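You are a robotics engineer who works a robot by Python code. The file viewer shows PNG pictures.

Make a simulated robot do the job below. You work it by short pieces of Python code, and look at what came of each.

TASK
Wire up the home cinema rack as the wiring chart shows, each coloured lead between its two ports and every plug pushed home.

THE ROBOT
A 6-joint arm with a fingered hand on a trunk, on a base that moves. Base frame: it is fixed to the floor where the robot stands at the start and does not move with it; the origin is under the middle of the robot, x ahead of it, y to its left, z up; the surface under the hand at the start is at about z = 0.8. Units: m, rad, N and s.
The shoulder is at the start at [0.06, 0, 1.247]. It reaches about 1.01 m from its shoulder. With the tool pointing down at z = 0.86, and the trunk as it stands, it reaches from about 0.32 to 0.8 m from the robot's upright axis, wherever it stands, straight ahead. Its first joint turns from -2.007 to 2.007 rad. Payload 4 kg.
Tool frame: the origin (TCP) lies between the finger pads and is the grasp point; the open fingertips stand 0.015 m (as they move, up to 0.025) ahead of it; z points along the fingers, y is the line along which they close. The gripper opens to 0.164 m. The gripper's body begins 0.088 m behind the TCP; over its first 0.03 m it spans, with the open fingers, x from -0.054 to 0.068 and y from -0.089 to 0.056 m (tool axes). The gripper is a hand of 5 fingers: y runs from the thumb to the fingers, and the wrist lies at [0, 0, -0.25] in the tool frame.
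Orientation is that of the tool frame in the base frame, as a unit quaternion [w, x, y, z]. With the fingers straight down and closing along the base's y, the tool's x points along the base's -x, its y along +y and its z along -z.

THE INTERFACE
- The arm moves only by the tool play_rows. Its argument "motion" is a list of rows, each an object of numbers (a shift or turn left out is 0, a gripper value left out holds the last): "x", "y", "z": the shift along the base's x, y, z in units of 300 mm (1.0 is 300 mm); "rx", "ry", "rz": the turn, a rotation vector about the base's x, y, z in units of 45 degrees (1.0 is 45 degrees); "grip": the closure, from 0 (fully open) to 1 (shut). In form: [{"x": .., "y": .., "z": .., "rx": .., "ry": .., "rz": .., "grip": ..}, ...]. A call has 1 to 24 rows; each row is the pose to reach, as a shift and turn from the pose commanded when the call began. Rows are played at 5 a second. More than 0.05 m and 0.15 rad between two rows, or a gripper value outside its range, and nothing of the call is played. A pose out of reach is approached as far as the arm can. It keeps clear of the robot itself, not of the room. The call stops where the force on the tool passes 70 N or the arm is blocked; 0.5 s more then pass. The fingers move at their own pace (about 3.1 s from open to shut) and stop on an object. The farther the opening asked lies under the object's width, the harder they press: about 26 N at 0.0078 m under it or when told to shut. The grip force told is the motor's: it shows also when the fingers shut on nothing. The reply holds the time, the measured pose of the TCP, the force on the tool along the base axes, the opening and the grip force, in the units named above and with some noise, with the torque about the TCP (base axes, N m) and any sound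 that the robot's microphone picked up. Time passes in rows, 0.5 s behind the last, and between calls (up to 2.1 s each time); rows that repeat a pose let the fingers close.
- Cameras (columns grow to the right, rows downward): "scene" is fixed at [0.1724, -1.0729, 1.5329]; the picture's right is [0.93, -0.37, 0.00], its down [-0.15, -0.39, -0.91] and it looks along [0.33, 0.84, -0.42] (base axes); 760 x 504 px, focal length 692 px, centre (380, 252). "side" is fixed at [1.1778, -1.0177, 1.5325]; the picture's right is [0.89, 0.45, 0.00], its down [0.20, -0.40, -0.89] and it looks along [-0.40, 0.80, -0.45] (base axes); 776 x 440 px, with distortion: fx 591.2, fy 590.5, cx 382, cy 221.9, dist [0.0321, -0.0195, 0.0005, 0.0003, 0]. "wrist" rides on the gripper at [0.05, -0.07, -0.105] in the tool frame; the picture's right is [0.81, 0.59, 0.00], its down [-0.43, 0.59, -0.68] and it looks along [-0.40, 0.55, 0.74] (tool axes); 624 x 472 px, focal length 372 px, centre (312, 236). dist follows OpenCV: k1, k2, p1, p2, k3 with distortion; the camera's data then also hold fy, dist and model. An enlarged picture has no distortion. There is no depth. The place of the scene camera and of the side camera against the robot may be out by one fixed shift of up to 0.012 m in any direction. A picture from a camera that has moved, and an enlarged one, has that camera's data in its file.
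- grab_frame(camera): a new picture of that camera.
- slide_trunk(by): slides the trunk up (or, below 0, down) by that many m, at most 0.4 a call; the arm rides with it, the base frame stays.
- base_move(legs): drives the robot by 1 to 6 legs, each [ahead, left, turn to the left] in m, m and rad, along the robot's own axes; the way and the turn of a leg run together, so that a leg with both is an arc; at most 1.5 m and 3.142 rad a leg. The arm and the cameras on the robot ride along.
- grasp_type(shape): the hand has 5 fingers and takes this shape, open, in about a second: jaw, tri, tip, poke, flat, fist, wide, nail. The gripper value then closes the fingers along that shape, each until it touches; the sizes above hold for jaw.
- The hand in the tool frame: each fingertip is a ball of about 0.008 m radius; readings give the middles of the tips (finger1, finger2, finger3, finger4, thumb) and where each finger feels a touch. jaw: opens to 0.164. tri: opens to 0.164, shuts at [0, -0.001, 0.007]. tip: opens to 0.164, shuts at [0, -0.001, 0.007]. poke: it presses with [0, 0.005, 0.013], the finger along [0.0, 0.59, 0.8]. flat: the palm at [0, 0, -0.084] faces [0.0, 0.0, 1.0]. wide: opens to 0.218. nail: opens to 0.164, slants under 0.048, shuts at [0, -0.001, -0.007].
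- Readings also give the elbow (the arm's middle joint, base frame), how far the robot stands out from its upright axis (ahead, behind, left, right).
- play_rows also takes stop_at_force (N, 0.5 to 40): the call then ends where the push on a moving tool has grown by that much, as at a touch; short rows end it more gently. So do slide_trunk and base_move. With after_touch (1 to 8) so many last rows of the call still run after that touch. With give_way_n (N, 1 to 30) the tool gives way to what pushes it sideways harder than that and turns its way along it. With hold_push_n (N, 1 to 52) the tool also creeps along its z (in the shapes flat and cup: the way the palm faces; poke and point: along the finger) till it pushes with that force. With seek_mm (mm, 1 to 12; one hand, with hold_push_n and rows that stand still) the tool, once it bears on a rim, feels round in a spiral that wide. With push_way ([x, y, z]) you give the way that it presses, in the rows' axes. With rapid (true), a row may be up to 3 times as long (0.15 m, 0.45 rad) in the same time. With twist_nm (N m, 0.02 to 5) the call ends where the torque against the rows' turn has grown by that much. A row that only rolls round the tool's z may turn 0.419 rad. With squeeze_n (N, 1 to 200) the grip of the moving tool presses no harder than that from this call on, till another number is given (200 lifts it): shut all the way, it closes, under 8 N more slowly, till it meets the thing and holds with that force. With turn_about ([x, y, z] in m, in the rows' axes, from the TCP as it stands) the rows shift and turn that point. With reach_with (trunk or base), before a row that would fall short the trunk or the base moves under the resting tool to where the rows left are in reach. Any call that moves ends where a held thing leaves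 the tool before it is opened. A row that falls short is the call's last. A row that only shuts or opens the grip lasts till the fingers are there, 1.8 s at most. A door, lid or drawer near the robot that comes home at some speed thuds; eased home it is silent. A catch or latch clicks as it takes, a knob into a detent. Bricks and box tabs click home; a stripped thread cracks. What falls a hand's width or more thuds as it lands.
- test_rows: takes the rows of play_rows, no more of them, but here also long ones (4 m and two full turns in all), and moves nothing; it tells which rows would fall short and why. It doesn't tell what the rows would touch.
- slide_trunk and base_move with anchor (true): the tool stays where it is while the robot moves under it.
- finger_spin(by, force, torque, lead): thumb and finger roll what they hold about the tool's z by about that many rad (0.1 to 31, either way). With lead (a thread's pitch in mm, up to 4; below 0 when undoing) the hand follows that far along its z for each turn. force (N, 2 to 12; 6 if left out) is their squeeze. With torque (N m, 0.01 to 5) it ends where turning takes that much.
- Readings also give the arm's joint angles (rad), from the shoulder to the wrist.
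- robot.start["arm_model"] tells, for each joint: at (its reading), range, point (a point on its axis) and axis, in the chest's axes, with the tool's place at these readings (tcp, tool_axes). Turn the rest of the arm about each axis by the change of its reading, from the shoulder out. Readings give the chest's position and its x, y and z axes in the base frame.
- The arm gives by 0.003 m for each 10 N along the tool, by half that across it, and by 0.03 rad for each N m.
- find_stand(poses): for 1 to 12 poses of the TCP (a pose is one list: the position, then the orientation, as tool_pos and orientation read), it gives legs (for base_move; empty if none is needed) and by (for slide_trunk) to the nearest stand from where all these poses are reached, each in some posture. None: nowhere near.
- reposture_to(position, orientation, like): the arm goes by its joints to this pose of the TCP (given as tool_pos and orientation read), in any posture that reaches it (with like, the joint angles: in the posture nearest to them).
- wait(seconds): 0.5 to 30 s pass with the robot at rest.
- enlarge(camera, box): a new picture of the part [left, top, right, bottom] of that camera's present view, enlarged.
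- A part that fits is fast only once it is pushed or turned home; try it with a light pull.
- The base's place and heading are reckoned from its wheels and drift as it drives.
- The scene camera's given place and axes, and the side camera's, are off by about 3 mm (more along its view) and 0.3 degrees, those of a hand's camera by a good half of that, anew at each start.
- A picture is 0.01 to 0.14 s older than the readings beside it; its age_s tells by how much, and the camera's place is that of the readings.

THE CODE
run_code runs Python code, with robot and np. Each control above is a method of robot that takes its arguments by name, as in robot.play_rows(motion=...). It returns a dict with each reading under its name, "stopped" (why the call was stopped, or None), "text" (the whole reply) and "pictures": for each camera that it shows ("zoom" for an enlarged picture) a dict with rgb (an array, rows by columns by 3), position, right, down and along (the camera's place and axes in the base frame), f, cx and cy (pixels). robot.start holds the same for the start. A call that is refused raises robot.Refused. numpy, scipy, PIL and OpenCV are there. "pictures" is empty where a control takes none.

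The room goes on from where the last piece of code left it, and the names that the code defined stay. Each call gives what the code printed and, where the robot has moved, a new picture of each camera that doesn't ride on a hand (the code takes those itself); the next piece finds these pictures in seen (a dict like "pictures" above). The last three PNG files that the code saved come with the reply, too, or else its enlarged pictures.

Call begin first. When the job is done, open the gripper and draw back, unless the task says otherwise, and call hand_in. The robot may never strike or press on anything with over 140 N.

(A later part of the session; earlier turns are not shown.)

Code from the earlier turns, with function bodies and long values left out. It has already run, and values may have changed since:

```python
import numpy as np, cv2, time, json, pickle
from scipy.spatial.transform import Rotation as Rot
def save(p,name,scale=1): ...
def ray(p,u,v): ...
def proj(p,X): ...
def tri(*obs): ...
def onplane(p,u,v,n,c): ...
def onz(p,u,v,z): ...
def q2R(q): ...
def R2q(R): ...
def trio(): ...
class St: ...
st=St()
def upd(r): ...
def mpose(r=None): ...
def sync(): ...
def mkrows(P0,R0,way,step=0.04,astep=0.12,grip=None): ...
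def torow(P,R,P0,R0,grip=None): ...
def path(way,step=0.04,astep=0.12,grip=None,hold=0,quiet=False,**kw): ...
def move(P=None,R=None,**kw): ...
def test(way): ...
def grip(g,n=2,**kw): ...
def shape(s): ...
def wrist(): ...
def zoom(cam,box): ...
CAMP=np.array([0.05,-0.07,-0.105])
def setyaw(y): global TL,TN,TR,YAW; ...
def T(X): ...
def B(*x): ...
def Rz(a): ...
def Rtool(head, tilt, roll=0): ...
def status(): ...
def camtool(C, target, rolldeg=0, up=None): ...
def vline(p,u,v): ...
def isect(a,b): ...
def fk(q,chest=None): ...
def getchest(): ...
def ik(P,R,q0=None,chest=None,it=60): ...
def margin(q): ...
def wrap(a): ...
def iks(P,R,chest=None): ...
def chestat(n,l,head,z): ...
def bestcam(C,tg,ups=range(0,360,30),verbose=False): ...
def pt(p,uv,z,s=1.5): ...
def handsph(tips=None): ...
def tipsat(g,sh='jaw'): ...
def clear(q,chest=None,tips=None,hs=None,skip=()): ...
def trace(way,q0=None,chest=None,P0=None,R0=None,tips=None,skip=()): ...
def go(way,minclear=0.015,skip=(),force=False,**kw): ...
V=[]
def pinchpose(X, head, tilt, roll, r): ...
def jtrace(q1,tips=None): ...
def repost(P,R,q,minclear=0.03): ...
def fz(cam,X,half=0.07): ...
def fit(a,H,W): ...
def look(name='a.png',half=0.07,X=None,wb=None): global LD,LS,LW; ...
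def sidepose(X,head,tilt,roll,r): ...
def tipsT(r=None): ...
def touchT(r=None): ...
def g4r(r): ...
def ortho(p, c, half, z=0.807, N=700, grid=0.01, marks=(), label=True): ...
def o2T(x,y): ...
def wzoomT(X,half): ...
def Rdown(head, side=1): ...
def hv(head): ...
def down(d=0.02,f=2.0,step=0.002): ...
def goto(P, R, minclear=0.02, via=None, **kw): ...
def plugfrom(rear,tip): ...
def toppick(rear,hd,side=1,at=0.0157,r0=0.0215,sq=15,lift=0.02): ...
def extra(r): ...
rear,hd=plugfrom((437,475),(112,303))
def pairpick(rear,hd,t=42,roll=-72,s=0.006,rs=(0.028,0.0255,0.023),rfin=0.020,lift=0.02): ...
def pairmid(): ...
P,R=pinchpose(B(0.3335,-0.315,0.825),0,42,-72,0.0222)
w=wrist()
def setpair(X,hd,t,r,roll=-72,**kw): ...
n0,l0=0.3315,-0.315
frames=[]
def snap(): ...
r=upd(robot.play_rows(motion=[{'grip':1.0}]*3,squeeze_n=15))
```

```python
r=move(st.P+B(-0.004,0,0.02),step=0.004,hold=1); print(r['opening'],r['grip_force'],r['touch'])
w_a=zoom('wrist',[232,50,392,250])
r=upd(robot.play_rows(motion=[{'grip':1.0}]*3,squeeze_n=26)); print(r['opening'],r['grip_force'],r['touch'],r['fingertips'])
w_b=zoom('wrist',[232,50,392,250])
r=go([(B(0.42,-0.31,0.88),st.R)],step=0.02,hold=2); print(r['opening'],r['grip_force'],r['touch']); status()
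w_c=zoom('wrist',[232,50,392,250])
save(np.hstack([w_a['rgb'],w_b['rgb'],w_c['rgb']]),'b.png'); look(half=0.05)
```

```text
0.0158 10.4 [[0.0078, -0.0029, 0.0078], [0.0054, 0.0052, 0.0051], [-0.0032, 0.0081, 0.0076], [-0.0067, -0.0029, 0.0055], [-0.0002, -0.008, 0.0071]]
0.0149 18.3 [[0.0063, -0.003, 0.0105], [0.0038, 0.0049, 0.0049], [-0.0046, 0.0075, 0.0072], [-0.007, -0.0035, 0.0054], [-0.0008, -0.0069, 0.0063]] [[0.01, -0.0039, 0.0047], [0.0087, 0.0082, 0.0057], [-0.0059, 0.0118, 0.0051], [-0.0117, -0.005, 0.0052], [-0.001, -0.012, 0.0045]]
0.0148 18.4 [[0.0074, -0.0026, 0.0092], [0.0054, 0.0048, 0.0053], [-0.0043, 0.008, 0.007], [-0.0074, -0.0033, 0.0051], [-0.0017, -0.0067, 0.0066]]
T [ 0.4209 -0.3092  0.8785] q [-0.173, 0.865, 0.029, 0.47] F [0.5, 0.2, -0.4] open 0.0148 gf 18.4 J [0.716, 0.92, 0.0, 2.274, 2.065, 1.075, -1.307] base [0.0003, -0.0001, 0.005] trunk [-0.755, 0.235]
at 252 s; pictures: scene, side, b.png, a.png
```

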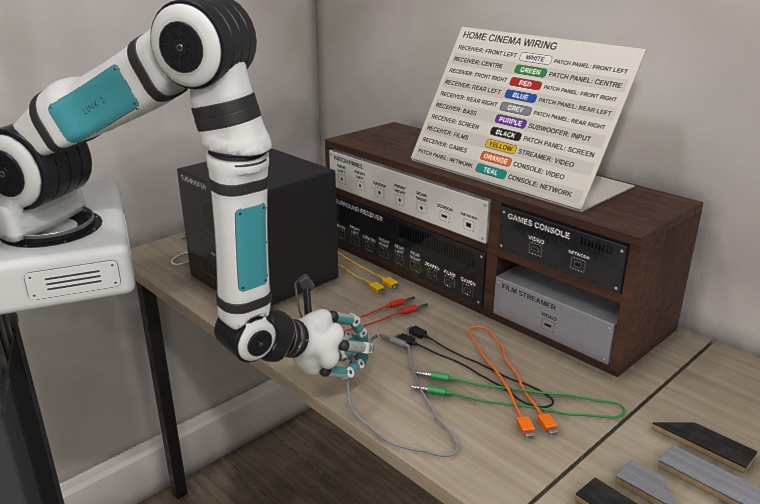

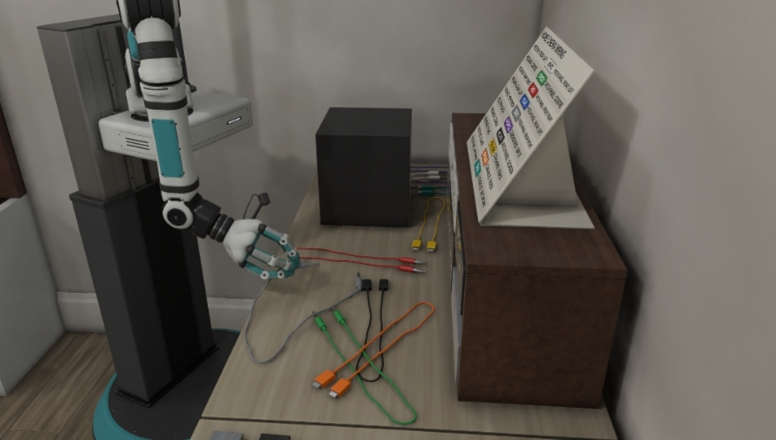

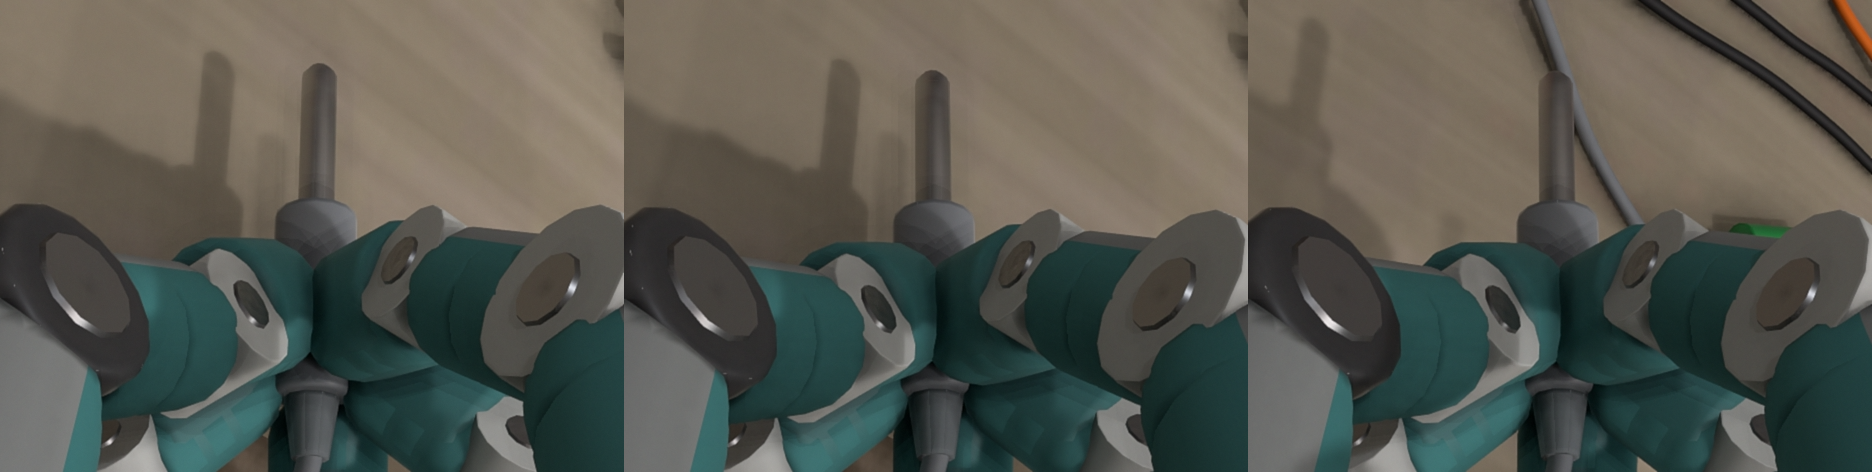

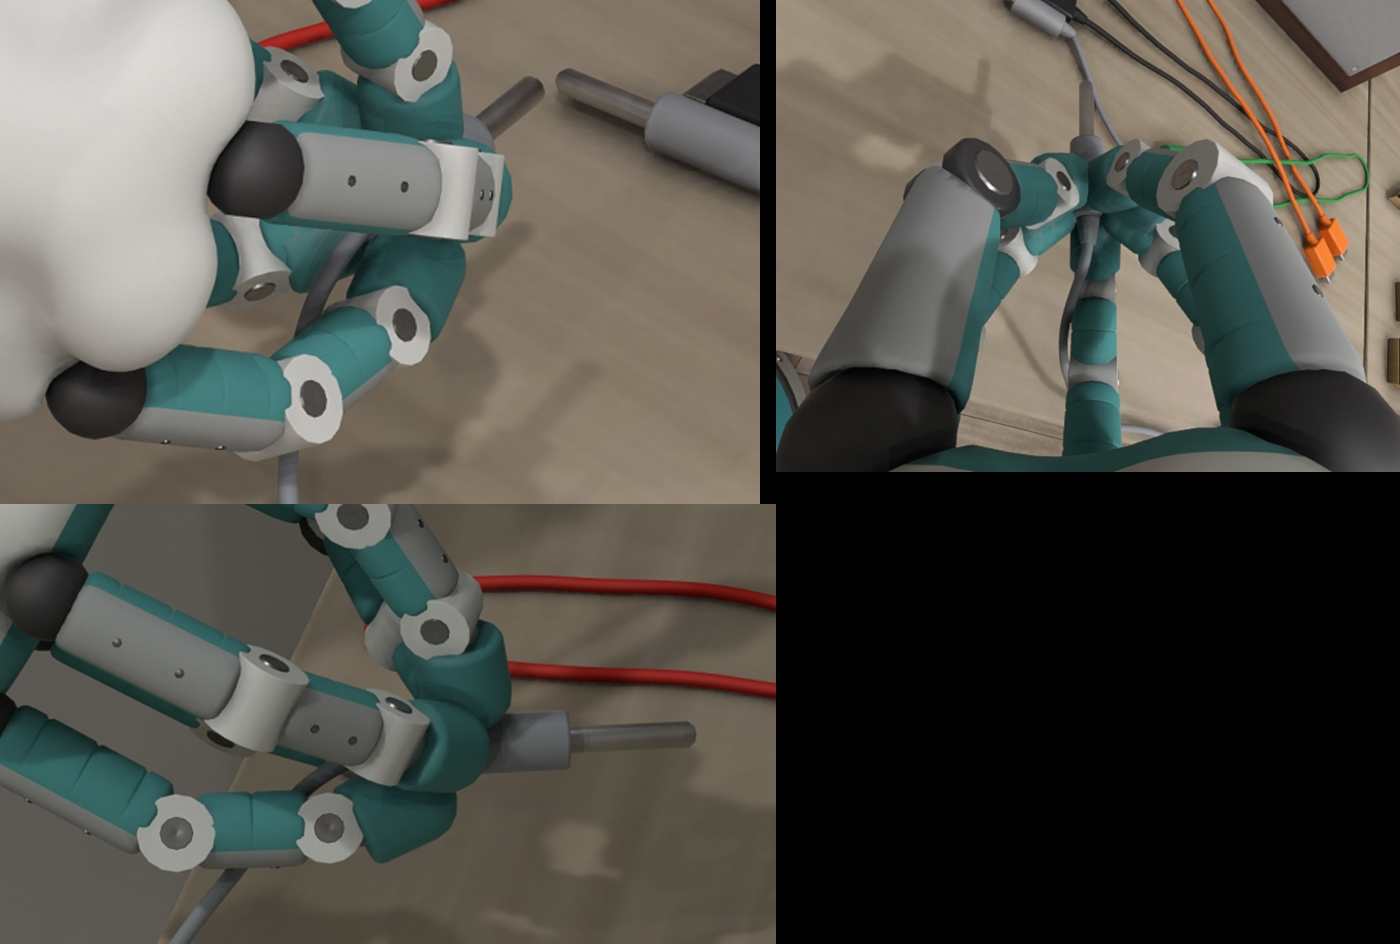

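```python
lib6 = r'''
def front(p,c,half,n=0.769,N=400):
    # view of the plane n=const as seen from the robot: right = -l, up = +z ; c=(l,z)
    hl,hz=(half,half) if np.isscalar(half) else half
    Nl=int(round(N*hl/hz))
    zz,ll=np.meshgrid(c[1]+np.linspace(hz,-hz,N),c[0]+np.linspace(hl,-hl,Nl),indexing='ij')
    X=np.stack([np.full_like(ll,n),ll,zz],-1)@TR.T
    uv=proj(p,X).astype(np.float32)
    return cv2.remap(p['rgb'],uv[...,0]-0.5,uv[...,1]-0.5,cv2.INTER_CUBIC)
'''
open('lib6.py','w').write(lib6); exec(lib6)
a=[front(V[2],(-0.1265,0.991),0.025),front(V[2],(-0.112,0.845),0.025),front(V[1],(-0.192,0.991),0.025)]
b=[front(V[1],(-0.2563,0.991),0.025),front(V[1],(-0.2135,0.846),0.025),front(V[0],(-0.462,0.846),0.025)]
save(np.vstack([np.hstack(a),np.hstack(b)]),'a.png')
```

```text
at 252 s; pictures: a.png
```

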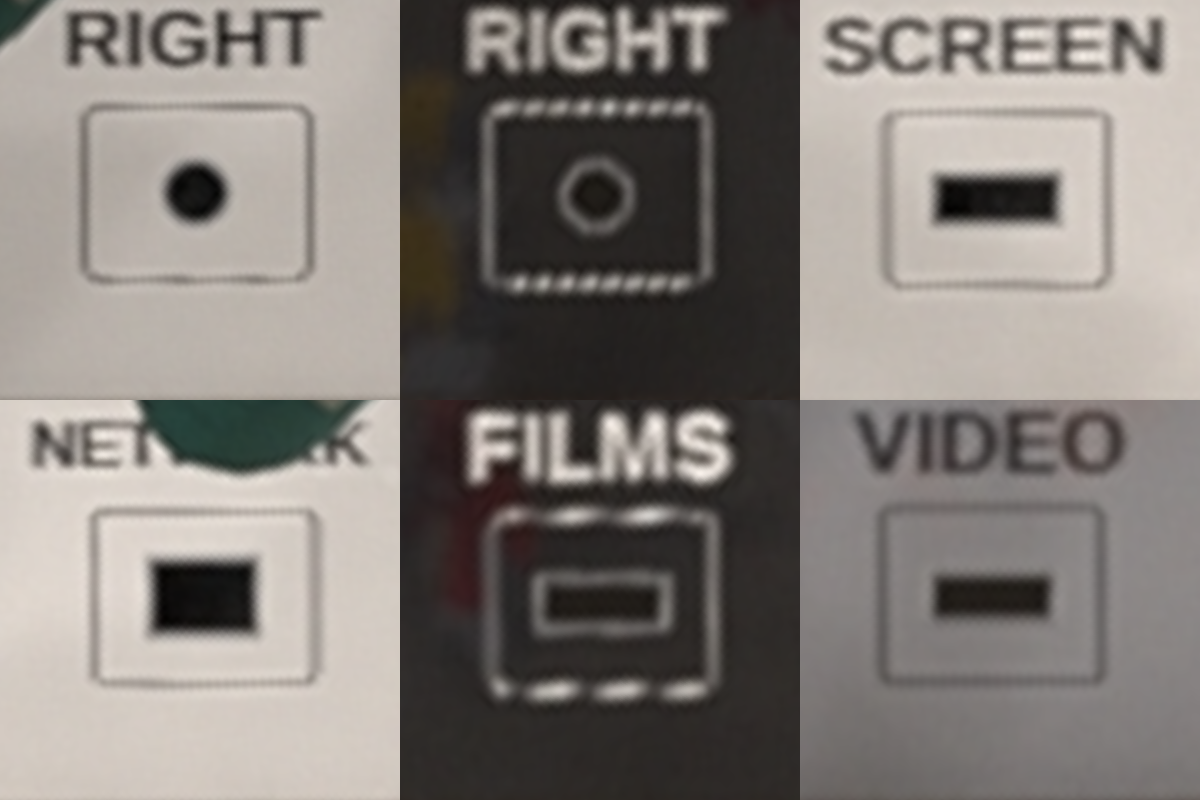

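```python
def flipwrist(qsign=-1,q5=0.12):
    # straighten the wrist (keeping the TCP), then change branch
    q=np.array(st.r['joint angles']); 
    if np.sign(q[5])==qsign: return
    P=st.P.copy(); R=st.R
    for k in range(4):
        q1,e=ik(P,R,q); q1[5]=np.sign(q[5])*q5; q1[4]=q[4]; q1[6]=q[6]; R=fk(q1)[1]
    print('via',trace([(P,R)])); go([(P,R)],step=0.02,astep=0.08,force=True)
    q=np.array(st.r['joint angles']); q2=q.copy(); q2[4]=wrap(q[4]+np.pi); q2[5]*=-1; q2[6]=wrap(q[6]+np.pi)
    print(q,q2); repost(P,R,q2)
go([(B(0.53,-0.27,0.97),st.R)],step=0.02)
flipwrist(-1); status()
W=[]
for X in [(0.62,-0.20,0.97),(0.64,-0.10,0.89)]:
    R=Rtool(-8,62,-72); print(trace([(B(X),R)]))
    go([(B(X),R)],step=0.02,astep=0.06,hold=3); W.append(wrist())
status()
save(np.hstack([w['rgb'] for w in W]),'a.png')
```

```text
via {'q': array([ 0.14,  0.45,  0.  ,  2.26,  2.62,  0.19, -1.44]), 'margin': 0.24, 'maxstep': 0.11, 'err': 0.0, 'clear': {}}
[ 0.147  0.45   0.     2.264  2.583  0.202 -1.412] [ 0.147   0.45    0.      2.264  -0.5586 -0.202   1.7296]
Traceback (most recent call last):
  File "code47", line 13, in <module>
    flipwrist(-1); status()
    ~~~~~~~~~^^^^
  File "code47", line 11, in flipwrist
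    print(q,q2); repost(P,R,q2)
                 ~~~~~~^^^^^^^^
  File "code20", line 13, in repost
    r=upd(robot.reposture_to(position=[float(x) for x in P],orientation=R2q(R),like=[float(x) for x in q]))
          ~~~~~~~~~~~~~~~~~~^^^^^^^^^^^^^^^^^^^^^^^^^^^^^^^^^^^^^^^^^^^^^^^^^^^^^^^^^^^^^^^^^^^^^^^^^^^^^^
Refused: it found no way there; nothing moved
at 256 s; pictures: scene, side
```

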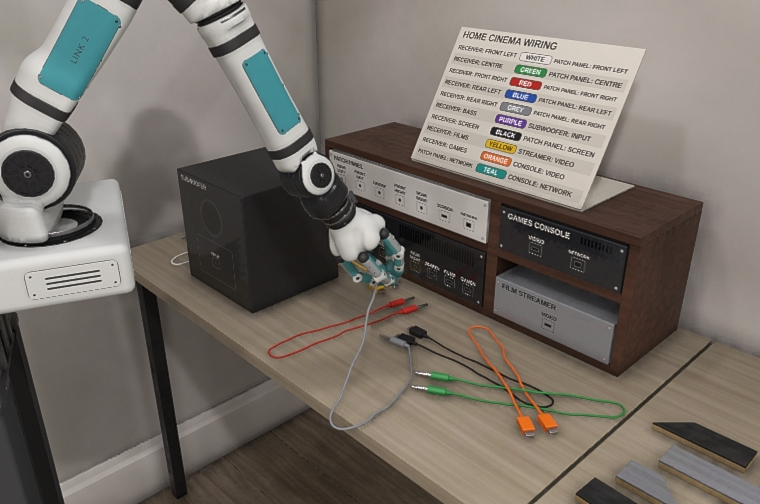

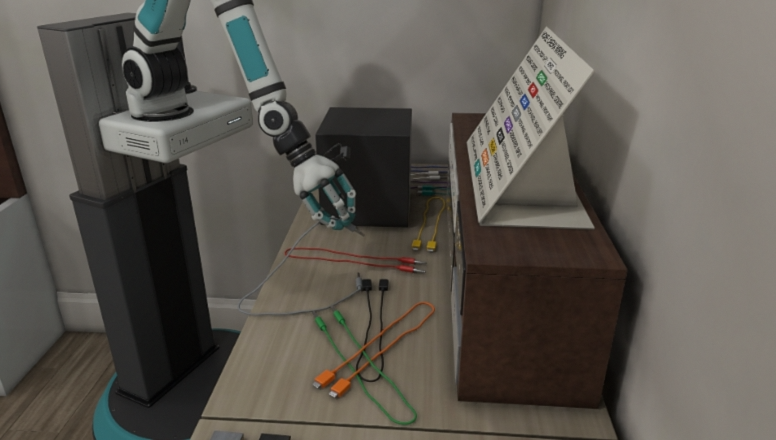

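```python
def jpath(qs,dq=0.15,minclear=0.02,**kw):
    q=np.array(st.r['joint angles']); way=[]; p0,r0,_,_=fk(q); dP=st.P-p0; dR=st.R@r0.T; hs=handsph()
    for q1 in qs:
        n=max(1,int(np.ceil(np.abs(np.array(q1)-q).max()/dq)))
        for i in range(1,n+1):
            qq=q+(np.array(q1)-q)*i/n; p,r,_,_=fk(qq); way.append((p+dP,dR@r))
            cl=clear(qq,hs=hs)
            if any(v[0]<minclear for v in cl.values()): raise Exception('jpath clear %s'%cl)
        q=np.array(q1)
    return path(way,**kw)
q=np.array(st.r['joint angles']); q1=q.copy(); q1[4]=-0.2; q1[6]=q[6]+(q[4]+0.2); q1[5]=0.2; q2=q1.copy(); q2[5]=-0.45
r=jpath([q1,q2],dq=0.12,hold=1); status()
W=[]
for X in [(0.62,-0.20,0.97),(0.64,-0.10,0.89)]:
    R=Rtool(-8,62,-72); print(trace([(B(X),R)]))
    go([(B(X),R)],step=0.02,astep=0.06,hold=3); W.append(wrist())
status()
save(np.hstack([w['rgb'] for w in W]),'a.png')
```

```text
T [ 0.5706 -0.2983  1.0138] q [0.073, 0.899, 0.125, 0.414] F [0.4, -0.6, -0.1] open 0.0144 gf 18.7 J [0.145, 0.452, 0.0, 2.262, -0.19, -0.449, 1.361] base [0.0003, -0.0001, 0.005] trunk [-0.755, 0.235]
{'q': array([ 0.01,  0.68,  0.  ,  2.25, -0.29, -0.88,  1.95]), 'margin': 0.3, 'maxstep': 0.08, 'err': 0.0, 'clear': {}}
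{'q': array([-0.26,  0.93,  0.  ,  2.15,  0.02, -1.02,  1.88]), 'margin': 0.32, 'maxstep': 0.05, 'err': 0.0, 'clear': {'sub': (0.042, 'wrist')}}
T [ 0.6406 -0.0988  0.8887] q [-0.139, 0.857, -0.028, 0.496] F [-0.4, -0.2, 0.3] open 0.0144 gf 17.9 J [-0.258, 0.927, 0.0, 2.161, 0.016, -1.03, 1.878] base [0.0003, -0.0001, 0.005] trunk [-0.755, 0.235]
at 268 s; pictures: scene, side, a.png
```

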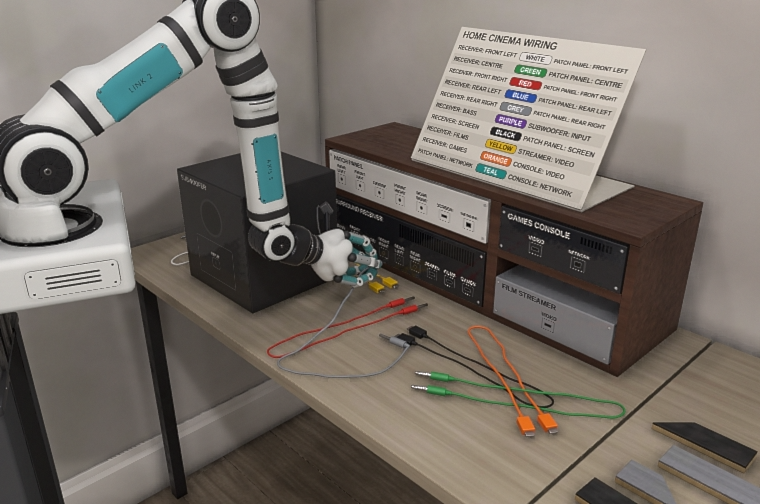

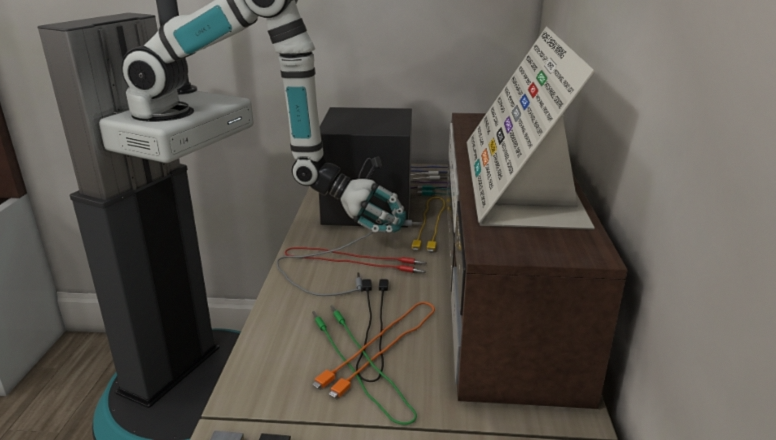

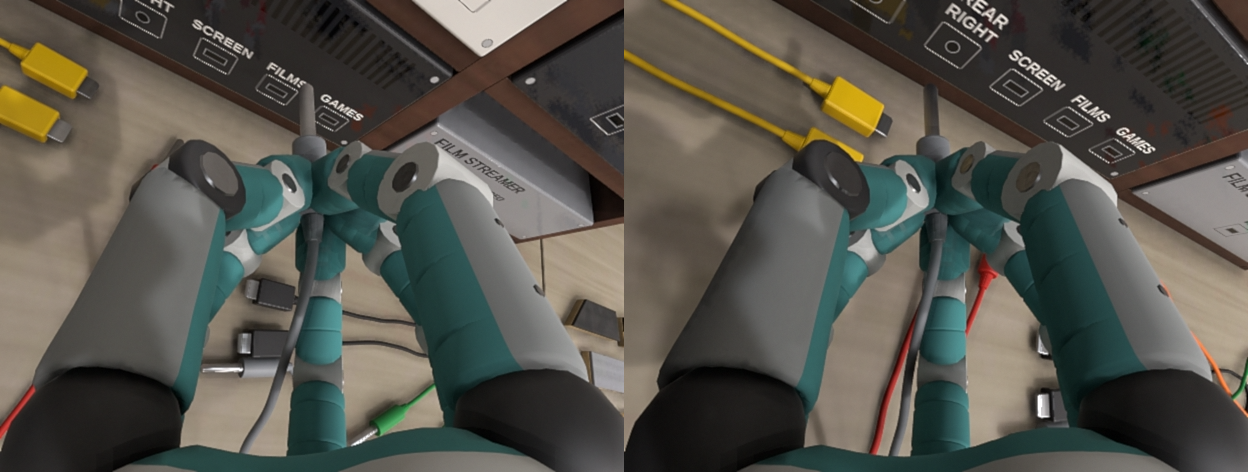

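```python
lib7 = r'''
from scipy.optimize import least_squares
from scipy import ndimage as ndi
def findport(p,X,search=0.006,dbg=False):
    # X table frame guess. returns dict(l,z,scale,score,uv)
    res=0.000125; half=0.017+search; N=int(2*half/res)+1
    im=front(p,(X[1],X[2]),half,n=X[0],N=N); g=cv2.cvtColor(im,cv2.COLOR_RGB2GRAY)
    valid=ndi.binary_erosion(im.sum(2)>0,iterations=4)
    k=cv2.getStructuringElement(cv2.MORPH_ELLIPSE,(21,21)); gs=cv2.GaussianBlur(g.astype(np.float32),(0,0),1.2)
    c=N//2; med=np.median(gs[valid]) if valid.any() else 0
    light=X[2]>0.95 and X[1]>-0.3 or (X[2]<0.9 and X[1]<-0.35 and X[0]>0.7)
    rr=cv2.morphologyEx(gs,cv2.MORPH_BLACKHAT if light else cv2.MORPH_TOPHAT,k)*valid
    cap=max(8,np.percentile(rr,97)); rc=np.minimum(rr/cap,1)
    H=cv2.blur(rc,(170,1)); Vv=cv2.blur(rc,(1,125)); s=int(search/res); best=None
    for sc in [0.96,0.98,1,1.02,1.04]:
        a=int(round(0.014*sc/res)); b=int(round(0.011*sc/res)); S_=lambda M,dy,dx:M[c-s+dy:c+s+1+dy,c-s+dx:c+s+1+dx]
        m=np.sqrt(S_(H,-b,0)+.01)+np.sqrt(S_(H,b,0)+.01)+np.sqrt(S_(Vv,0,-a)+.01)+np.sqrt(S_(Vv,0,a)+.01); i=np.unravel_index(m.argmax(),m.shape)
        if best is None or m[i]>best[0]: best=(m[i],c-s+i[0],c-s+i[1],a,b)
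    sco,y,x,a,b=best
    def cen(prof,i0):
        idx=np.arange(i0-9,i0+10); w=prof[idx]; w=np.maximum(w-0.4*w.max(),0); return (w*idx).sum()/max(w.sum(),1e-9),prof[idx].max()
    py=rc[:,x-85:x+86].mean(1); px=rc[y-62:y+63].mean(0)
    (t,s1),(bt,s2),(lf,s3),(rt,s4)=cen(py,y-b),cen(py,y+b),cen(px,x-a),cen(px,x+a)
    k_=2*half/(N-1); l=X[1]+half-(lf+rt)/2*k_; z=X[2]+half-(t+bt)/2*k_
    o=dict(l=l,z=z,w=(rt-lf)*k_,h=(bt-t)*k_,score=float(min(s1,s2,s3,s4)),uv=proj(p,B(X[0],l,z)))
    if dbg:
        im=im.copy(); cv2.rectangle(im,(int(lf),int(t)),(int(rt),int(bt)),(255,0,255),1); o['im']=im
    return o
PORT={'rGAMES':(-0.2655,0.846),'rFILMS':(-0.2140,0.846),'rSCR':(-0.1625,0.846),'rRR':(-0.111,0.846),'rRL':(-0.0595,0.846),'rFR':(-0.008,0.846),'rC':(0.0435,0.846),'rFL':(0.095,0.846),'rBASS':(0.1465,0.846),
'pNET':(-0.257,0.991),'pSCR':(-0.1915,0.991),'pRR':(-0.126,0.991),'pFR':(-0.0605,0.991),'pC':(0.005,0.991),'pFL':(0.0705,0.991),'pRL':(0.136,0.991),'sVID':(-0.462,0.846),'cVID':(-0.4153,0.991),'cNET':(-0.506,0.991)}
PORT={k:np.array([0.769,*v]) for k,v in PORT.items()}
def seeports(p,names=None,search=0.006):
    out={}; H,W_=p['rgb'].shape[:2]
    for k in names or PORT:
        X=PORT[k]
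        if (B(X)-p['position'])@p['along']<0.03: continue
        cs=proj(p,np.array([B(X+[0,a,b]) for a in(-.015,.015) for b in(-.012,.012)]))
        if cs.min()<0 or cs[:,0].max()>W_ or cs[:,1].max()>H: continue
        o=findport(p,X,search)
        if o['score']>0.3 and abs(o['w']/0.028-1)<0.05 and abs(o['h']/0.022-1)<0.06: out[k]=o
    return out
'''
open('lib7.py','w').write(lib7); exec(lib7)
FX=[]
def tipshots():
    P,R=mpose(); X=P+R@np.array([0.008,-0.012,0.05]); FX.append((P,R,fz('side',X,0.045),fz('scene',X,0.045)))
tipshots()
for X,R in [((0.66,-0.16,0.90),Rtool(-15,66,-72)),((0.66,-0.14,1.03),Rtool(-5,66,-72)),((0.63,-0.30,1.03),Rtool(5,62,-100)),((0.63,-0.36,0.92),Rtool(-10,60,-72)),((0.62,-0.2,0.95),Rtool(0,60,-130))]:
    go([(B(X),R)],step=0.025,astep=0.08,hold=3); W.append(wrist()); tipshots()
for i,p in enumerate(V+W):
    o=seeports(p); print(i,{k:(round((v['l']-PORT[k][1])*1000,1),round((v['z']-PORT[k][2])*1000,1),round(v['w']*1000,1),round(v['h']*1000,1)) for k,v in o.items()})
save(np.vstack([np.hstack([fit(f[2]['rgb'],440,776)[70:370,238:538] for f in FX]),np.hstack([fit(f[3]['rgb'],504,760)[102:402,230:530] for f in FX])]),'a.png')
```

```text
0 {'rGAMES': (np.float64(2.5), np.float64(-0.5), np.float64(27.7), np.float64(22.1)), 'rFILMS': (np.float64(1.8), np.float64(-0.7), np.float64(27.8), np.float64(21.8)), 'pNET': (np.float64(1.1), np.float64(-0.1), np.float64(27.7), np.float64(21.7)), 'sVID': (np.float64(1.0), np.float64(0.7), np.float64(27.4), np.float64(21.8)), 'cVID': (np.float64(-0.7), np.float64(0.5), np.float64(27.4), np.float64(21.5)), 'cNET': (np.float64(0.6), np.float64(0.6), np.float64(27.8), np.float64(21.5))}
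1 {'rGAMES': (np.float64(1.0), np.float64(-0.1), np.float64(27.7), np.float64(21.9)), 'rFILMS': (np.float64(0.2), np.float64(-0.4), np.float64(27.7), np.float64(22.0)), 'rSCR': (np.float64(-0.7), np.float64(-0.7), np.float64(27.3), np.float64(21.9)), 'rRR': (np.float64(-1.4), np.float64(-0.9), np.float64(27.3), np.float64(21.9)), 'rRL': (np.float64(-2.2), np.float64(-1.2), np.float64(27.8), np.float64(22.0)), 'rFR': (np.float64(-2.7), np.float64(-1.4), np.float64(27.8), np.float64(21.9)), 'rC': (np.float64(-3.0), np.float64(-1.7), np.float64(28.3), np.float64(22.0)), 'rFL': (np.float64(-3.5), np.float64(-1.9), np.float64(28.4), np.float64(22.0)), 'pNET': (np.float64(0.1), np.float64(0.3), np.float64(27.7), np.float64(21.6)), 'pSCR': (np.float64(-0.1), np.float64(0.1), np.float64(27.8), np.float64(21.7)), 'pRR': (np.float64(-0.5), np.float64(-0.2), np.float64(28.2), np.float64(21.6)), 'pFR': (np.float64(-0.8), np.float64(-0.5), np.float64(27.8), np.float64(21.6)), 'pFL': (np.float64(-1.4), np.float64(-0.9), np.float64(28.3), np.float64(21.7))}
2 {'rRR': (np.float64(-0.7), np.float64(-0.5), np.float64(27.4), np.float64(22.0)), 'rRL': (np.float64(-1.4), np.float64(-0.6), np.float64(27.9), np.float64(22.0)), 'rFR': (np.float64(-1.8), np.float64(-0.7), np.float64(27.9), np.float64(22.0)), 'rC': (np.float64(-2.1), np.float64(-0.9), np.float64(28.0), np.float64(22.1)), 'rFL': (np.float64(-2.7), np.float64(-1.0), np.float64(28.5), np.float64(22.1)), 'pRR': (np.float64(-0.2), np.float64(0.8), np.float64(28.3), np.float64(21.7)), 'pFR': (np.float64(-0.3), np.float64(0.7), np.float64(27.9), np.float64(21.7)), 'pC': (np.float64(-0.0), np.float64(0.7), np.float64(27.9), np.float64(21.8)), 'pFL': (np.float64(0.0), np.float64(0.6), np.float64(28.4), np.float64(21.8))}
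3 {'rFILMS': (np.float64(-0.1), np.float64(-4.6), np.float64(27.9), np.float64(22.1)), 'rSCR': (np.float64(-0.7), np.float64(-4.9), np.float64(27.5), np.float64(22.2))}
4 {'rFILMS': (np.float64(-0.9), np.float64(-3.1), np.float64(27.8), np.float64(22.1)), 'rSCR': (np.float64(-1.6), np.float64(-3.3), np.float64(27.5), np.float64(22.2)), 'rRR': (np.float64(-1.8), np.float64(-3.5), np.float64(27.6), np.float64(22.2))}
5 {'rGAMES': (np.float64(0.4), np.float64(-1.7), np.float64(27.7), np.float64(22.0)), 'rFILMS': (np.float64(-0.3), np.float64(-2.0), np.float64(27.8), np.float64(22.0)), 'rSCR': (np.float64(-1.0), np.float64(-2.3), np.float64(27.4), np.float64(22.1))}
6 {'rRL': (np.float64(-1.3), np.float64(-5.3), np.float64(28.1), np.float64(22.2)), 'rFR': (np.float64(-1.3), np.float64(-5.7), np.float64(28.2), np.float64(22.3)), 'pSCR': (np.float64(-0.8), np.float64(-2.4), np.float64(27.8), np.float64(21.8)), 'pRR': (np.float64(-0.9), np.float64(-2.6), np.float64(28.4), np.float64(21.8))}
7 {'rGAMES': (np.float64(0.3), np.float64(-1.5), np.float64(27.8), np.float64(21.9))}
8 {'sVID': (np.float64(-2.9), np.float64(-2.8), np.float64(27.7), np.float64(22.1))}
9 {'rFILMS': (np.float64(-0.4), np.float64(-2.0), np.float64(27.9), np.float64(22.3)), 'pSCR': (np.float64(-0.9), np.float64(-0.3), np.float64(27.9), np.float64(21.8))}
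at 281 s; pictures: scene, side, a.png
```

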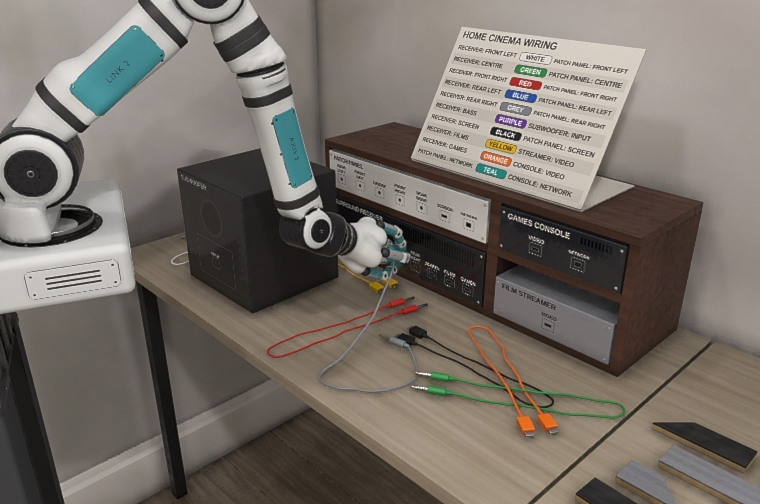

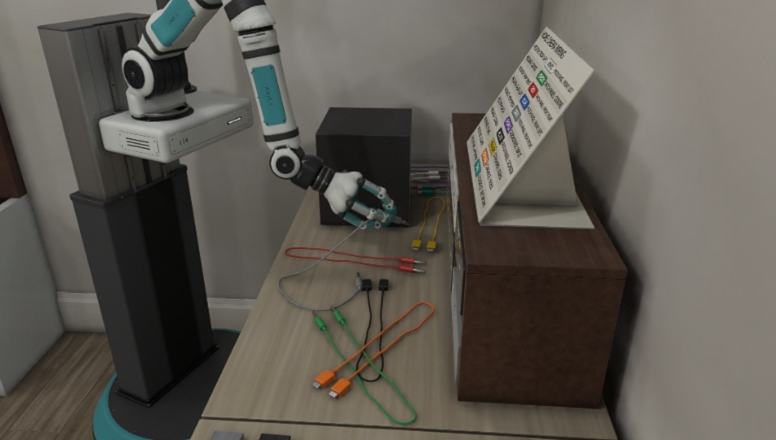

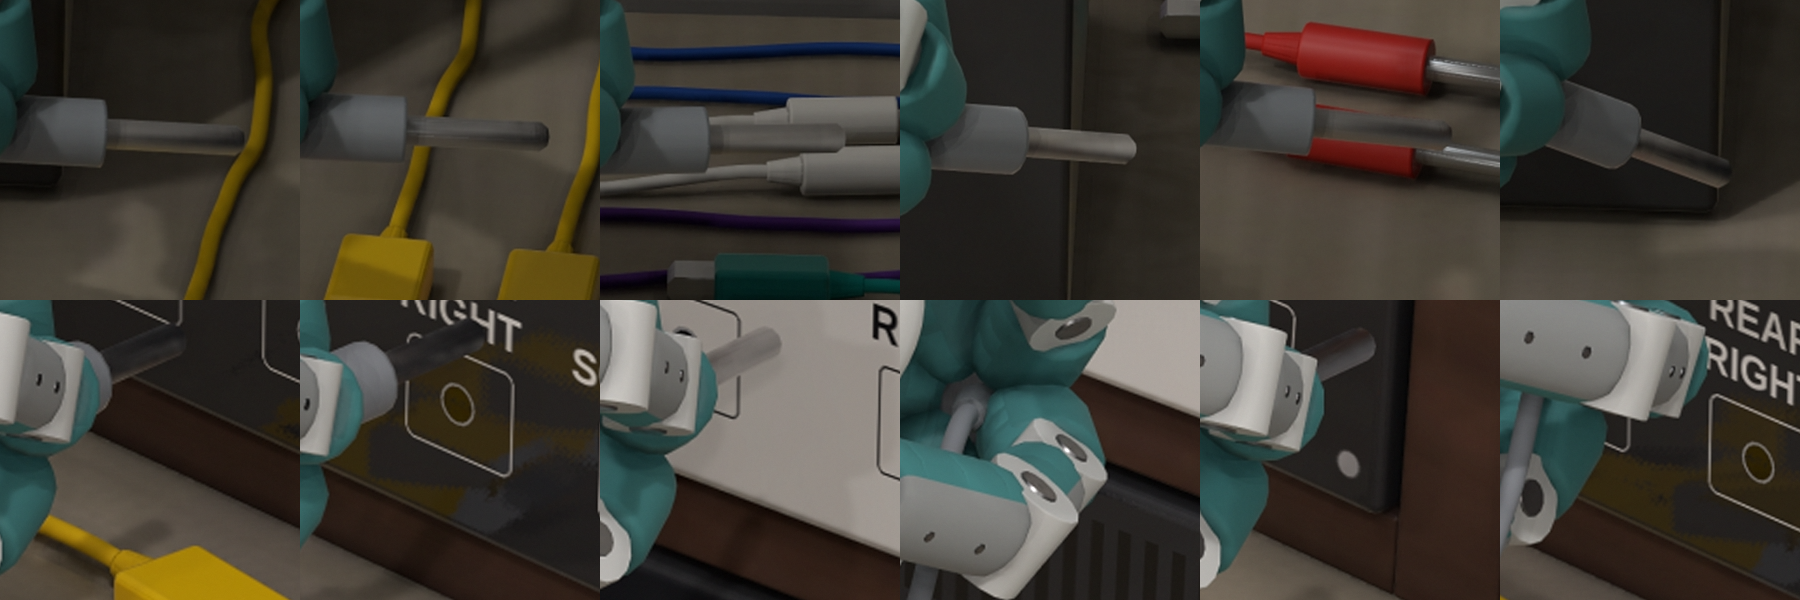

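```python
z=zoom('wrist',[257,70,361,170]); save(z,'a.png',1.5); ZT=z
save(np.hstack([cv2.resize(w['rgb'][70:170,270:350],None,fx=3,fy=3,interpolation=cv2.INTER_CUBIC) for w in W]),'b.png')
views=V+W; OB=[(i,k,v['uv']) for i,p in enumerate(views) for k,v in seeports(p).items()]
def campatch(p,c,extra=None):
    Rc=np.stack([p['right'],p['down'],p['along']],1); q=dict(p)
    pos=p['position']+Rc@c[:3]; Rn=Rc@Rot.from_rotvec(c[3:6]).as_matrix()
    if extra is not None: pos=pos+extra[:3]; Rn=Rot.from_rotvec(extra[3:]).as_matrix()@Rn
    q['position']=pos; q['right'],q['down'],q['along']=Rn.T; return q
RN=['rGAMES','rFILMS','rSCR','rRR','rRL','rFR','rC','rFL','rBASS']; PN=['pNET','pSCR','pRR','pFR','pC','pFL','pRL']
def portsof(x):
    n0,sl,rl,rd,rz,pl,pd,pz,s1,s2,s3=x; o={}
    for i,k in enumerate(RN): o[k]=(rl+i*rd,rz)
    for i,k in enumerate(PN): o[k]=(pl+i*pd,pz)
    o['sVID']=(s1,rz); o['cVID']=(s2,pz); o['cNET']=(s3,pz)
    return {k:np.array([n0+sl*v[0],*v]) for k,v in o.items()}
def res(x):
    po=portsof(x[6:17]); ex=x[17:].reshape(-1,6); r=[]
    cams=[campatch(p,x[:6],ex[i]) for i,p in enumerate(views)]
    for i,k,uv in OB: r+=list((proj(cams[i],B(po[k]))-uv)/0.25)
    return np.r_[r,x[:3]/0.002,x[3:6]/0.004,(ex/np.array([.0006]*3+[.002]*3)).ravel()]
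x0=np.r_[np.zeros(6),0.769,0,-0.2655,0.0515,0.846,-0.257,0.0655,0.991,-0.462,-0.415,-0.506,np.zeros(6*len(views))]
so=least_squares(res,x0,x_scale=0.001); x=so.x; sd=np.sqrt(np.diag(np.linalg.inv(so.jac.T@so.jac)))
print(x[:6],sd[:6]); print(x[6:17],sd[6:17]); print(x[17:].reshape(-1,6)*1000); print(np.abs(so.fun[:2*len(OB)]).max()*.25,so.fun[:2*len(OB)].std()*.25)
```

```text
[-0.001  -0.0009 -0.0006  0.0003  0.0014  0.0014] [0.0008 0.0008 0.0011 0.0019 0.0014 0.0011]
[ 0.7671 -0.0047 -0.2635  0.0507  0.8448 -0.2563  0.0652  0.9905 -0.4618 -0.4167 -0.5067] [0.0012 0.0017 0.0004 0.0001 0.0014 0.0004 0.0002 0.0012 0.0007 0.0006 0.0008]
[[-0.2094 -0.4915 -0.0104 -0.1067 -0.2078 -1.9295]
 [-0.4196  0.0607  0.0096  1.6063 -0.2914  0.8806]
 [ 0.5287  0.4467 -0.293  -0.455   0.2477  0.5097]
 [ 0.1138  0.0046  0.3793  0.102  -1.1712 -0.1684]
 [ 0.1464 -0.1551  0.0002 -0.417  -0.3129 -0.0298]
 [-0.3755 -0.1588 -0.3384 -0.2397  1.3354 -0.3396]
 [-0.2452 -0.4358  0.4448 -0.9216  0.0185 -0.2845]
 [-0.2151  0.0926 -0.1583  0.1899  1.0197  0.3387]
 [ 0.1783  0.6404 -0.0619  1.4016 -0.2139  1.8251]
 [ 0.4976 -0.0037  0.0282  0.3852 -0.9846  0.0393]]
0.2534750243636381 0.08684796039695111
at 281 s; pictures: a.png, b.png
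```

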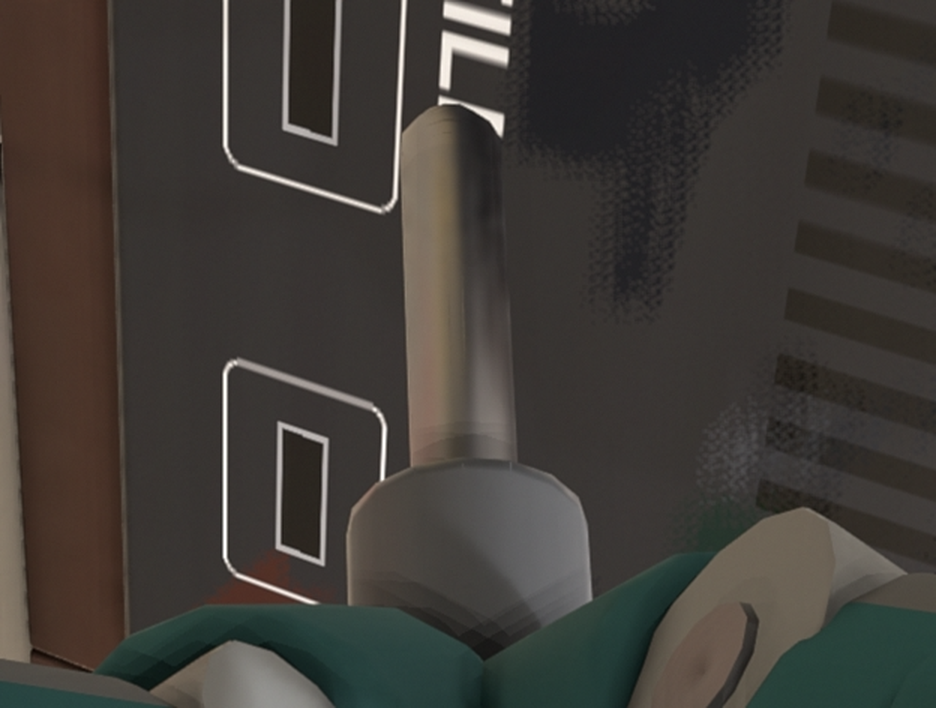

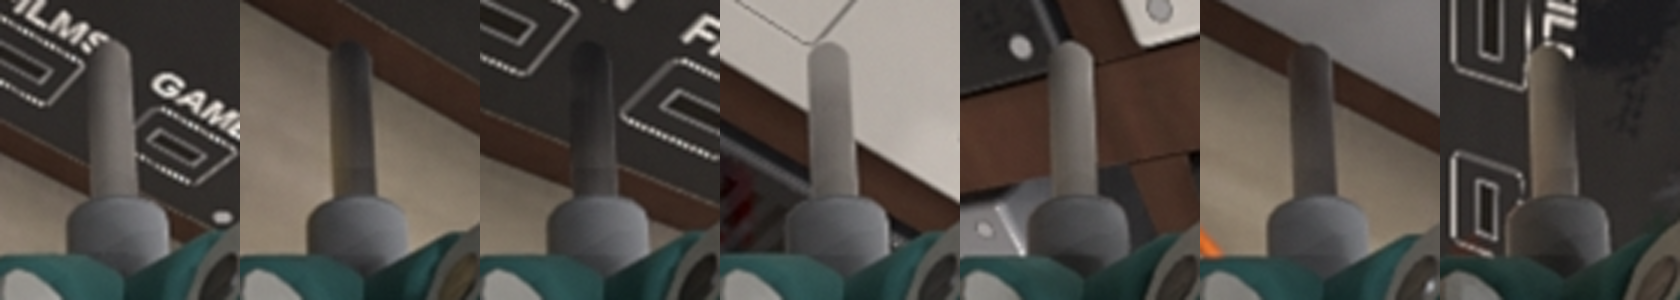

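```python
CAL={'wrist':x[:6].copy(),'side':np.zeros(6),'scene':np.zeros(6)}
PORT.update(portsof(x[6:17]))
exs=x[17:].reshape(-1,6)
SZ=[zoom('scene',[400,170,490,230]),zoom('scene',[490,220,620,340]),zoom('scene',[410,250,490,310])]
def rimpt(cam,C,d,rho):
    v=C-cam['position']; v=v/np.linalg.norm(v); w=v-d*(v@d); w/=np.linalg.norm(w)
    return C-w*rho*np.sign(v@d)
def sph(a): return np.array([a[0],a[1],np.sqrt(max(1e-6,1-a[0]**2-a[1]**2))])
side_t=[(244,138),(249,135),(246,138),(236,150),(252,131),(230,178)]; side_s=[(107,133),(106,128),(110,139),(129,140),(115,120),(139,141)]
scene_t={0:(186,37),1:(183,33),2:(780,39),4:(175,41)}; scene_t[2]=(180,39)
Pn,Rn=mpose()
def res2(y):
    tip=y[:3]; d=sph(y[3:5]); r=[]
    def two(cam,P,R): 
        C=P+R@tip; dd=R@d; return proj(cam,rimpt(cam,C,dd,0.002)),proj(cam,rimpt(cam,C-dd*0.030,dd,0.00675))
    a,b=two(campatch(ZT,CAL['wrist']),Pn,Rn); r+=list((a-np.array([450,103])/1.5)/1.5)+list((b-np.array([466,461])/1.5)/1.5)
    for i,(P,R,sd_,sc_) in enumerate(FX):
        ex=exs[4+i]; P2=P+ex[:3]+np.cross(ex[3:],-R@CAMP); R2=Rot.from_rotvec(ex[3:]).as_matrix()@R
        a,b=two(campatch(sd_,y[5:11]),P2,R2); o=np.array([238,70]); ea=a-o-side_t[i]; eb=b-o-side_s[i]; r+=list(ea/2.5)+list((ea-eb)/1.5)
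        if i in scene_t:
            a,b=two(campatch(sc_,y[11:17]),P2,R2); r+=list((a-np.array([230,102])-scene_t[i])/3.5)
    for j,k,uv in SOB: r+=list((proj(campatch(SZ[j],y[11:17]),B(PORT[k]))-uv)/4)
    return np.r_[r,y[5:8]/0.008,y[8:11]/0.005,y[11:14]/0.008,y[14:17]/0.005]
# ports in the scene camera (offsets up to 2 cm)
SOB=[]
for j,ks in [(0,['pRR','pSCR','pNET']),(1,['cVID','cNET','sVID']),(2,['rSCR','rFILMS','rGAMES'])]:
    for k in ks:
        o=findport(SZ[j],PORT[k],0.02); print(k,round(o['score'],2),(np.array([o['l'],o['z']])-PORT[k][1:])*1000,round(o['w']*1000,1))
        if o['score']>0.4: SOB.append((j,k,o['uv']))
so=least_squares(res2,np.r_[0.008,-0.012,0.055,0.2,-0.3,np.zeros(12)],x_scale=0.001,loss='soft_l1'); y=so.x
print(y[:5],y[5:11],y[11:]); print(np.sqrt(np.diag(np.linalg.inv(so.jac.T@so.jac)))[:5]); print(so.fun.round(1))
```

```text
pRR 1.0 [ 0.4591 13.5888] 27.5
pSCR 1.0 [ 1.3128 13.2157] 27.5
pNET 0.47 [ 2.0443 12.8665] 27.7
cVID 0.97 [ 3.8141 11.9944] 27.4
cNET 0.95 [ 4.5404 11.4901] 27.5
sVID 1.0 [ 4.3166 13.9154] 27.5
rSCR 1.0 [ 0.6076 15.5647] 27.5
rFILMS 0.93 [ 1.3547 15.258 ] 27.7
rGAMES 1.0 [ 1.967  14.9525] 27.7
[ 0.0117 -0.0227  0.0617  0.2275 -0.402 ] [-0.0074 -0.0007 -0.0146 -0.0002  0.0006 -0.0024] [-0.0003  0.0032 -0.004  -0.0068  0.0006  0.0003]
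[0.0003 0.0003 0.0007 0.008  0.0078]
[-1.8 -1.1  0.6  1.7  2.4  0.3  0.4  2.5  1.8 -0.3 -0.4  1.2 -0.3  0.7  2.6  0.6 -0.5 -0.3 -0.1 -0.  -0.2 -0.3 -0.7 -0.1 -0.1 -1.   1.   0.2 -0.1  1.1 -0.3
 -0.5 -0.3 -1.7  1.3 -1.1 -0.8 -0.2 -0.4 -0.2 -0.1 -0.1  0.4  0.   0.6  0.   0.3  0.4 -0.9  0.4 -0.6  0.5 -0.4  0.5 -0.9 -0.1 -1.8 -0.   0.1 -0.5 -0.   0.4
 -0.5 -1.4  0.1  0.1]
at 281 s; pictures: 349_zoom.png, 350_zoom.png, 351_zoom.png
```

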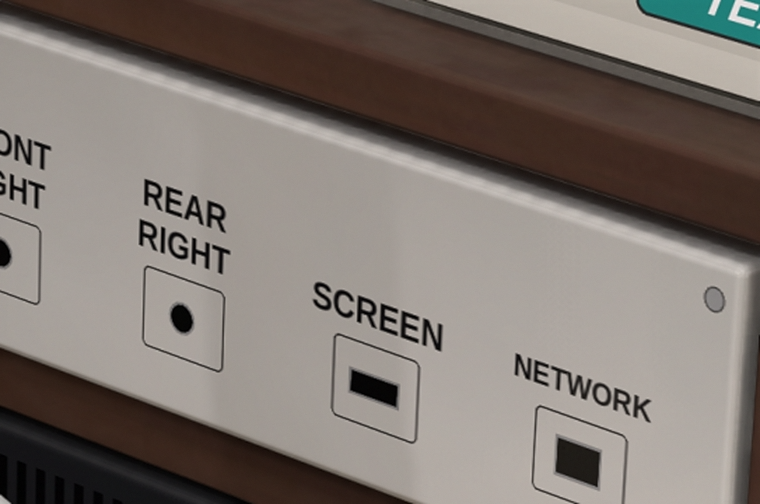

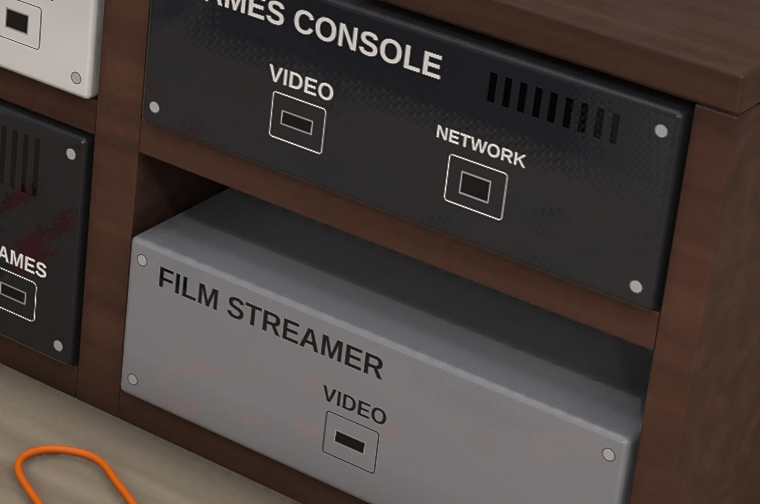

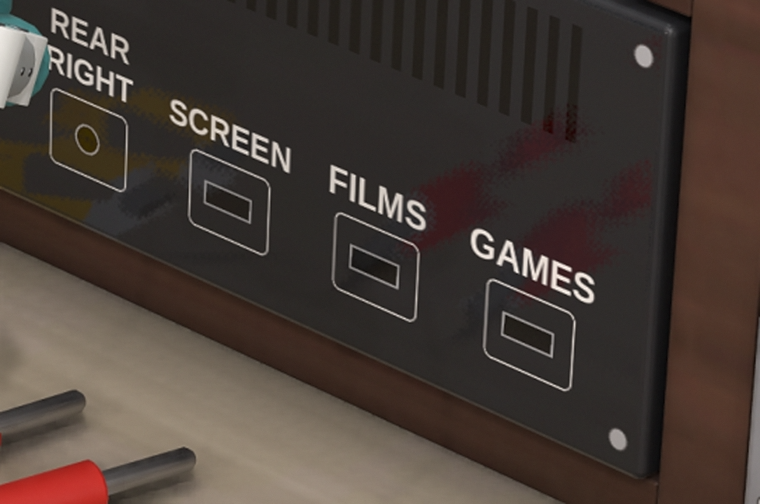

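```python
gc=np.mean([t for t in st.r['touch'] if t is not None],0); print(gc)
def res3(y):
    tip=y[:3]; d=sph(y[3:5]); v=gc-tip; return np.r_[res2(y),(v-d*(v@d))/0.0006,(v@d+0.055)/0.002]
so=least_squares(res3,y,x_scale=0.001,loss='soft_l1'); y=so.x
print(y[:5],y[5:11],y[11:]); print(so.fun.round(1))
CAL['side']=y[5:11].copy(); CAL['scene']=y[11:17].copy()
st.tip=y[:3].copy(); st.d=sph(y[3:5])
PY=0.27  # rack normal, degrees in table frame
def insR(roll=-72,d=None):
    # hand orientation with the plug along the rack normal, nearest to the standard lean
    d=st.d if d is None else d
    R0=Rtool(0,62,roll); a=R0@d; b=B(hv(PY)); ax=np.cross(a,b); 
    return Rot.from_rotvec(ax/np.linalg.norm(ax)*np.arcsin(np.linalg.norm(ax))).as_matrix()@R0
RI=insR(); print(T(RI[:,2]))
def tippose(X,R): return B(X)-R@st.tip,R
def tipnow(): P,R=mpose(); return T(P+R@st.tip)
X=PORT['rRR']
way=[tippose(X+[-0.06,0,0.03],RI),tippose(X+[-0.010,0,0.0],RI)]; print(trace(way))
go(way,step=0.02,astep=0.06,hold=2,minclear=0.005); print(tipnow()-X)
def tipzoom(half=52):
    w=campatch(wrist(),CAL['wrist']); P,R=mpose(); u,v=proj(w,P+R@st.tip)
    v=max(v-10,half); z=zoom('wrist',[u-half*1.322,v-half,u+half*1.322,v+half]); return campatch(z,CAL['wrist'])
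z=tipzoom(); o=findport(z,X,dbg=True); print({k:v for k,v in o.items() if k!='im'},X)
save(z,'b.png',1.5); look(half=0.05,X=B(X))
```

```text
[-0.0002 -0.0004  0.0061]
[ 0.0121 -0.0229  0.0605  0.2241 -0.3931] [-0.0087 -0.0017 -0.015  -0.0001  0.0009 -0.001 ] [-0.0016  0.0026 -0.0052 -0.0069  0.0012  0.0012]
[-1.2 -1.   0.8  1.4  2.5  0.2  0.4  3.3  1.1 -0.7 -0.2  1.  -0.3  1.5  1.7  0.1 -0.8 -0.3 -0.   0.7 -1.1 -0.5 -0.8  0.1  0.3 -0.4  1.6  0.  -0.1  2.  -0.9
 -1.2 -0.5 -1.4  2.  -0.8 -0.5  0.2 -0.2  0.2  0.1  0.2  0.5  0.1  0.7  0.1  0.5  0.5 -0.6  0.7 -0.3  0.7 -0.   0.7 -1.1 -0.2 -1.9 -0.   0.2 -0.2 -0.2  0.3
 -0.7 -1.4  0.2  0.2  2.  -1.8 -1.3 -2.6]
[ 0.893  -0.2737 -0.3572]
{'q': array([-0.34,  1.14,  0.  ,  1.91,  0.27, -1.12,  1.88]), 'margin': 0.21, 'maxstep': 0.07, 'err': 0.0, 'clear': {'table': (0.016, 'knuckle'), 'sub': (0.014, 'wrist')}}
[-0.012   0.0007 -0.0001]
{'l': np.float64(-0.11178336436215897), 'z': np.float64(0.8446373897353734), 'w': np.float64(0.027837280054874985), 'h': np.float64(0.02203960844517421), 'score': 0.7563440203666687, 'uv': array([318.1305, 188.8101])} [ 0.7677 -0.1113  0.8448]
at 287 s; pictures: scene, side, b.png, a.png
```

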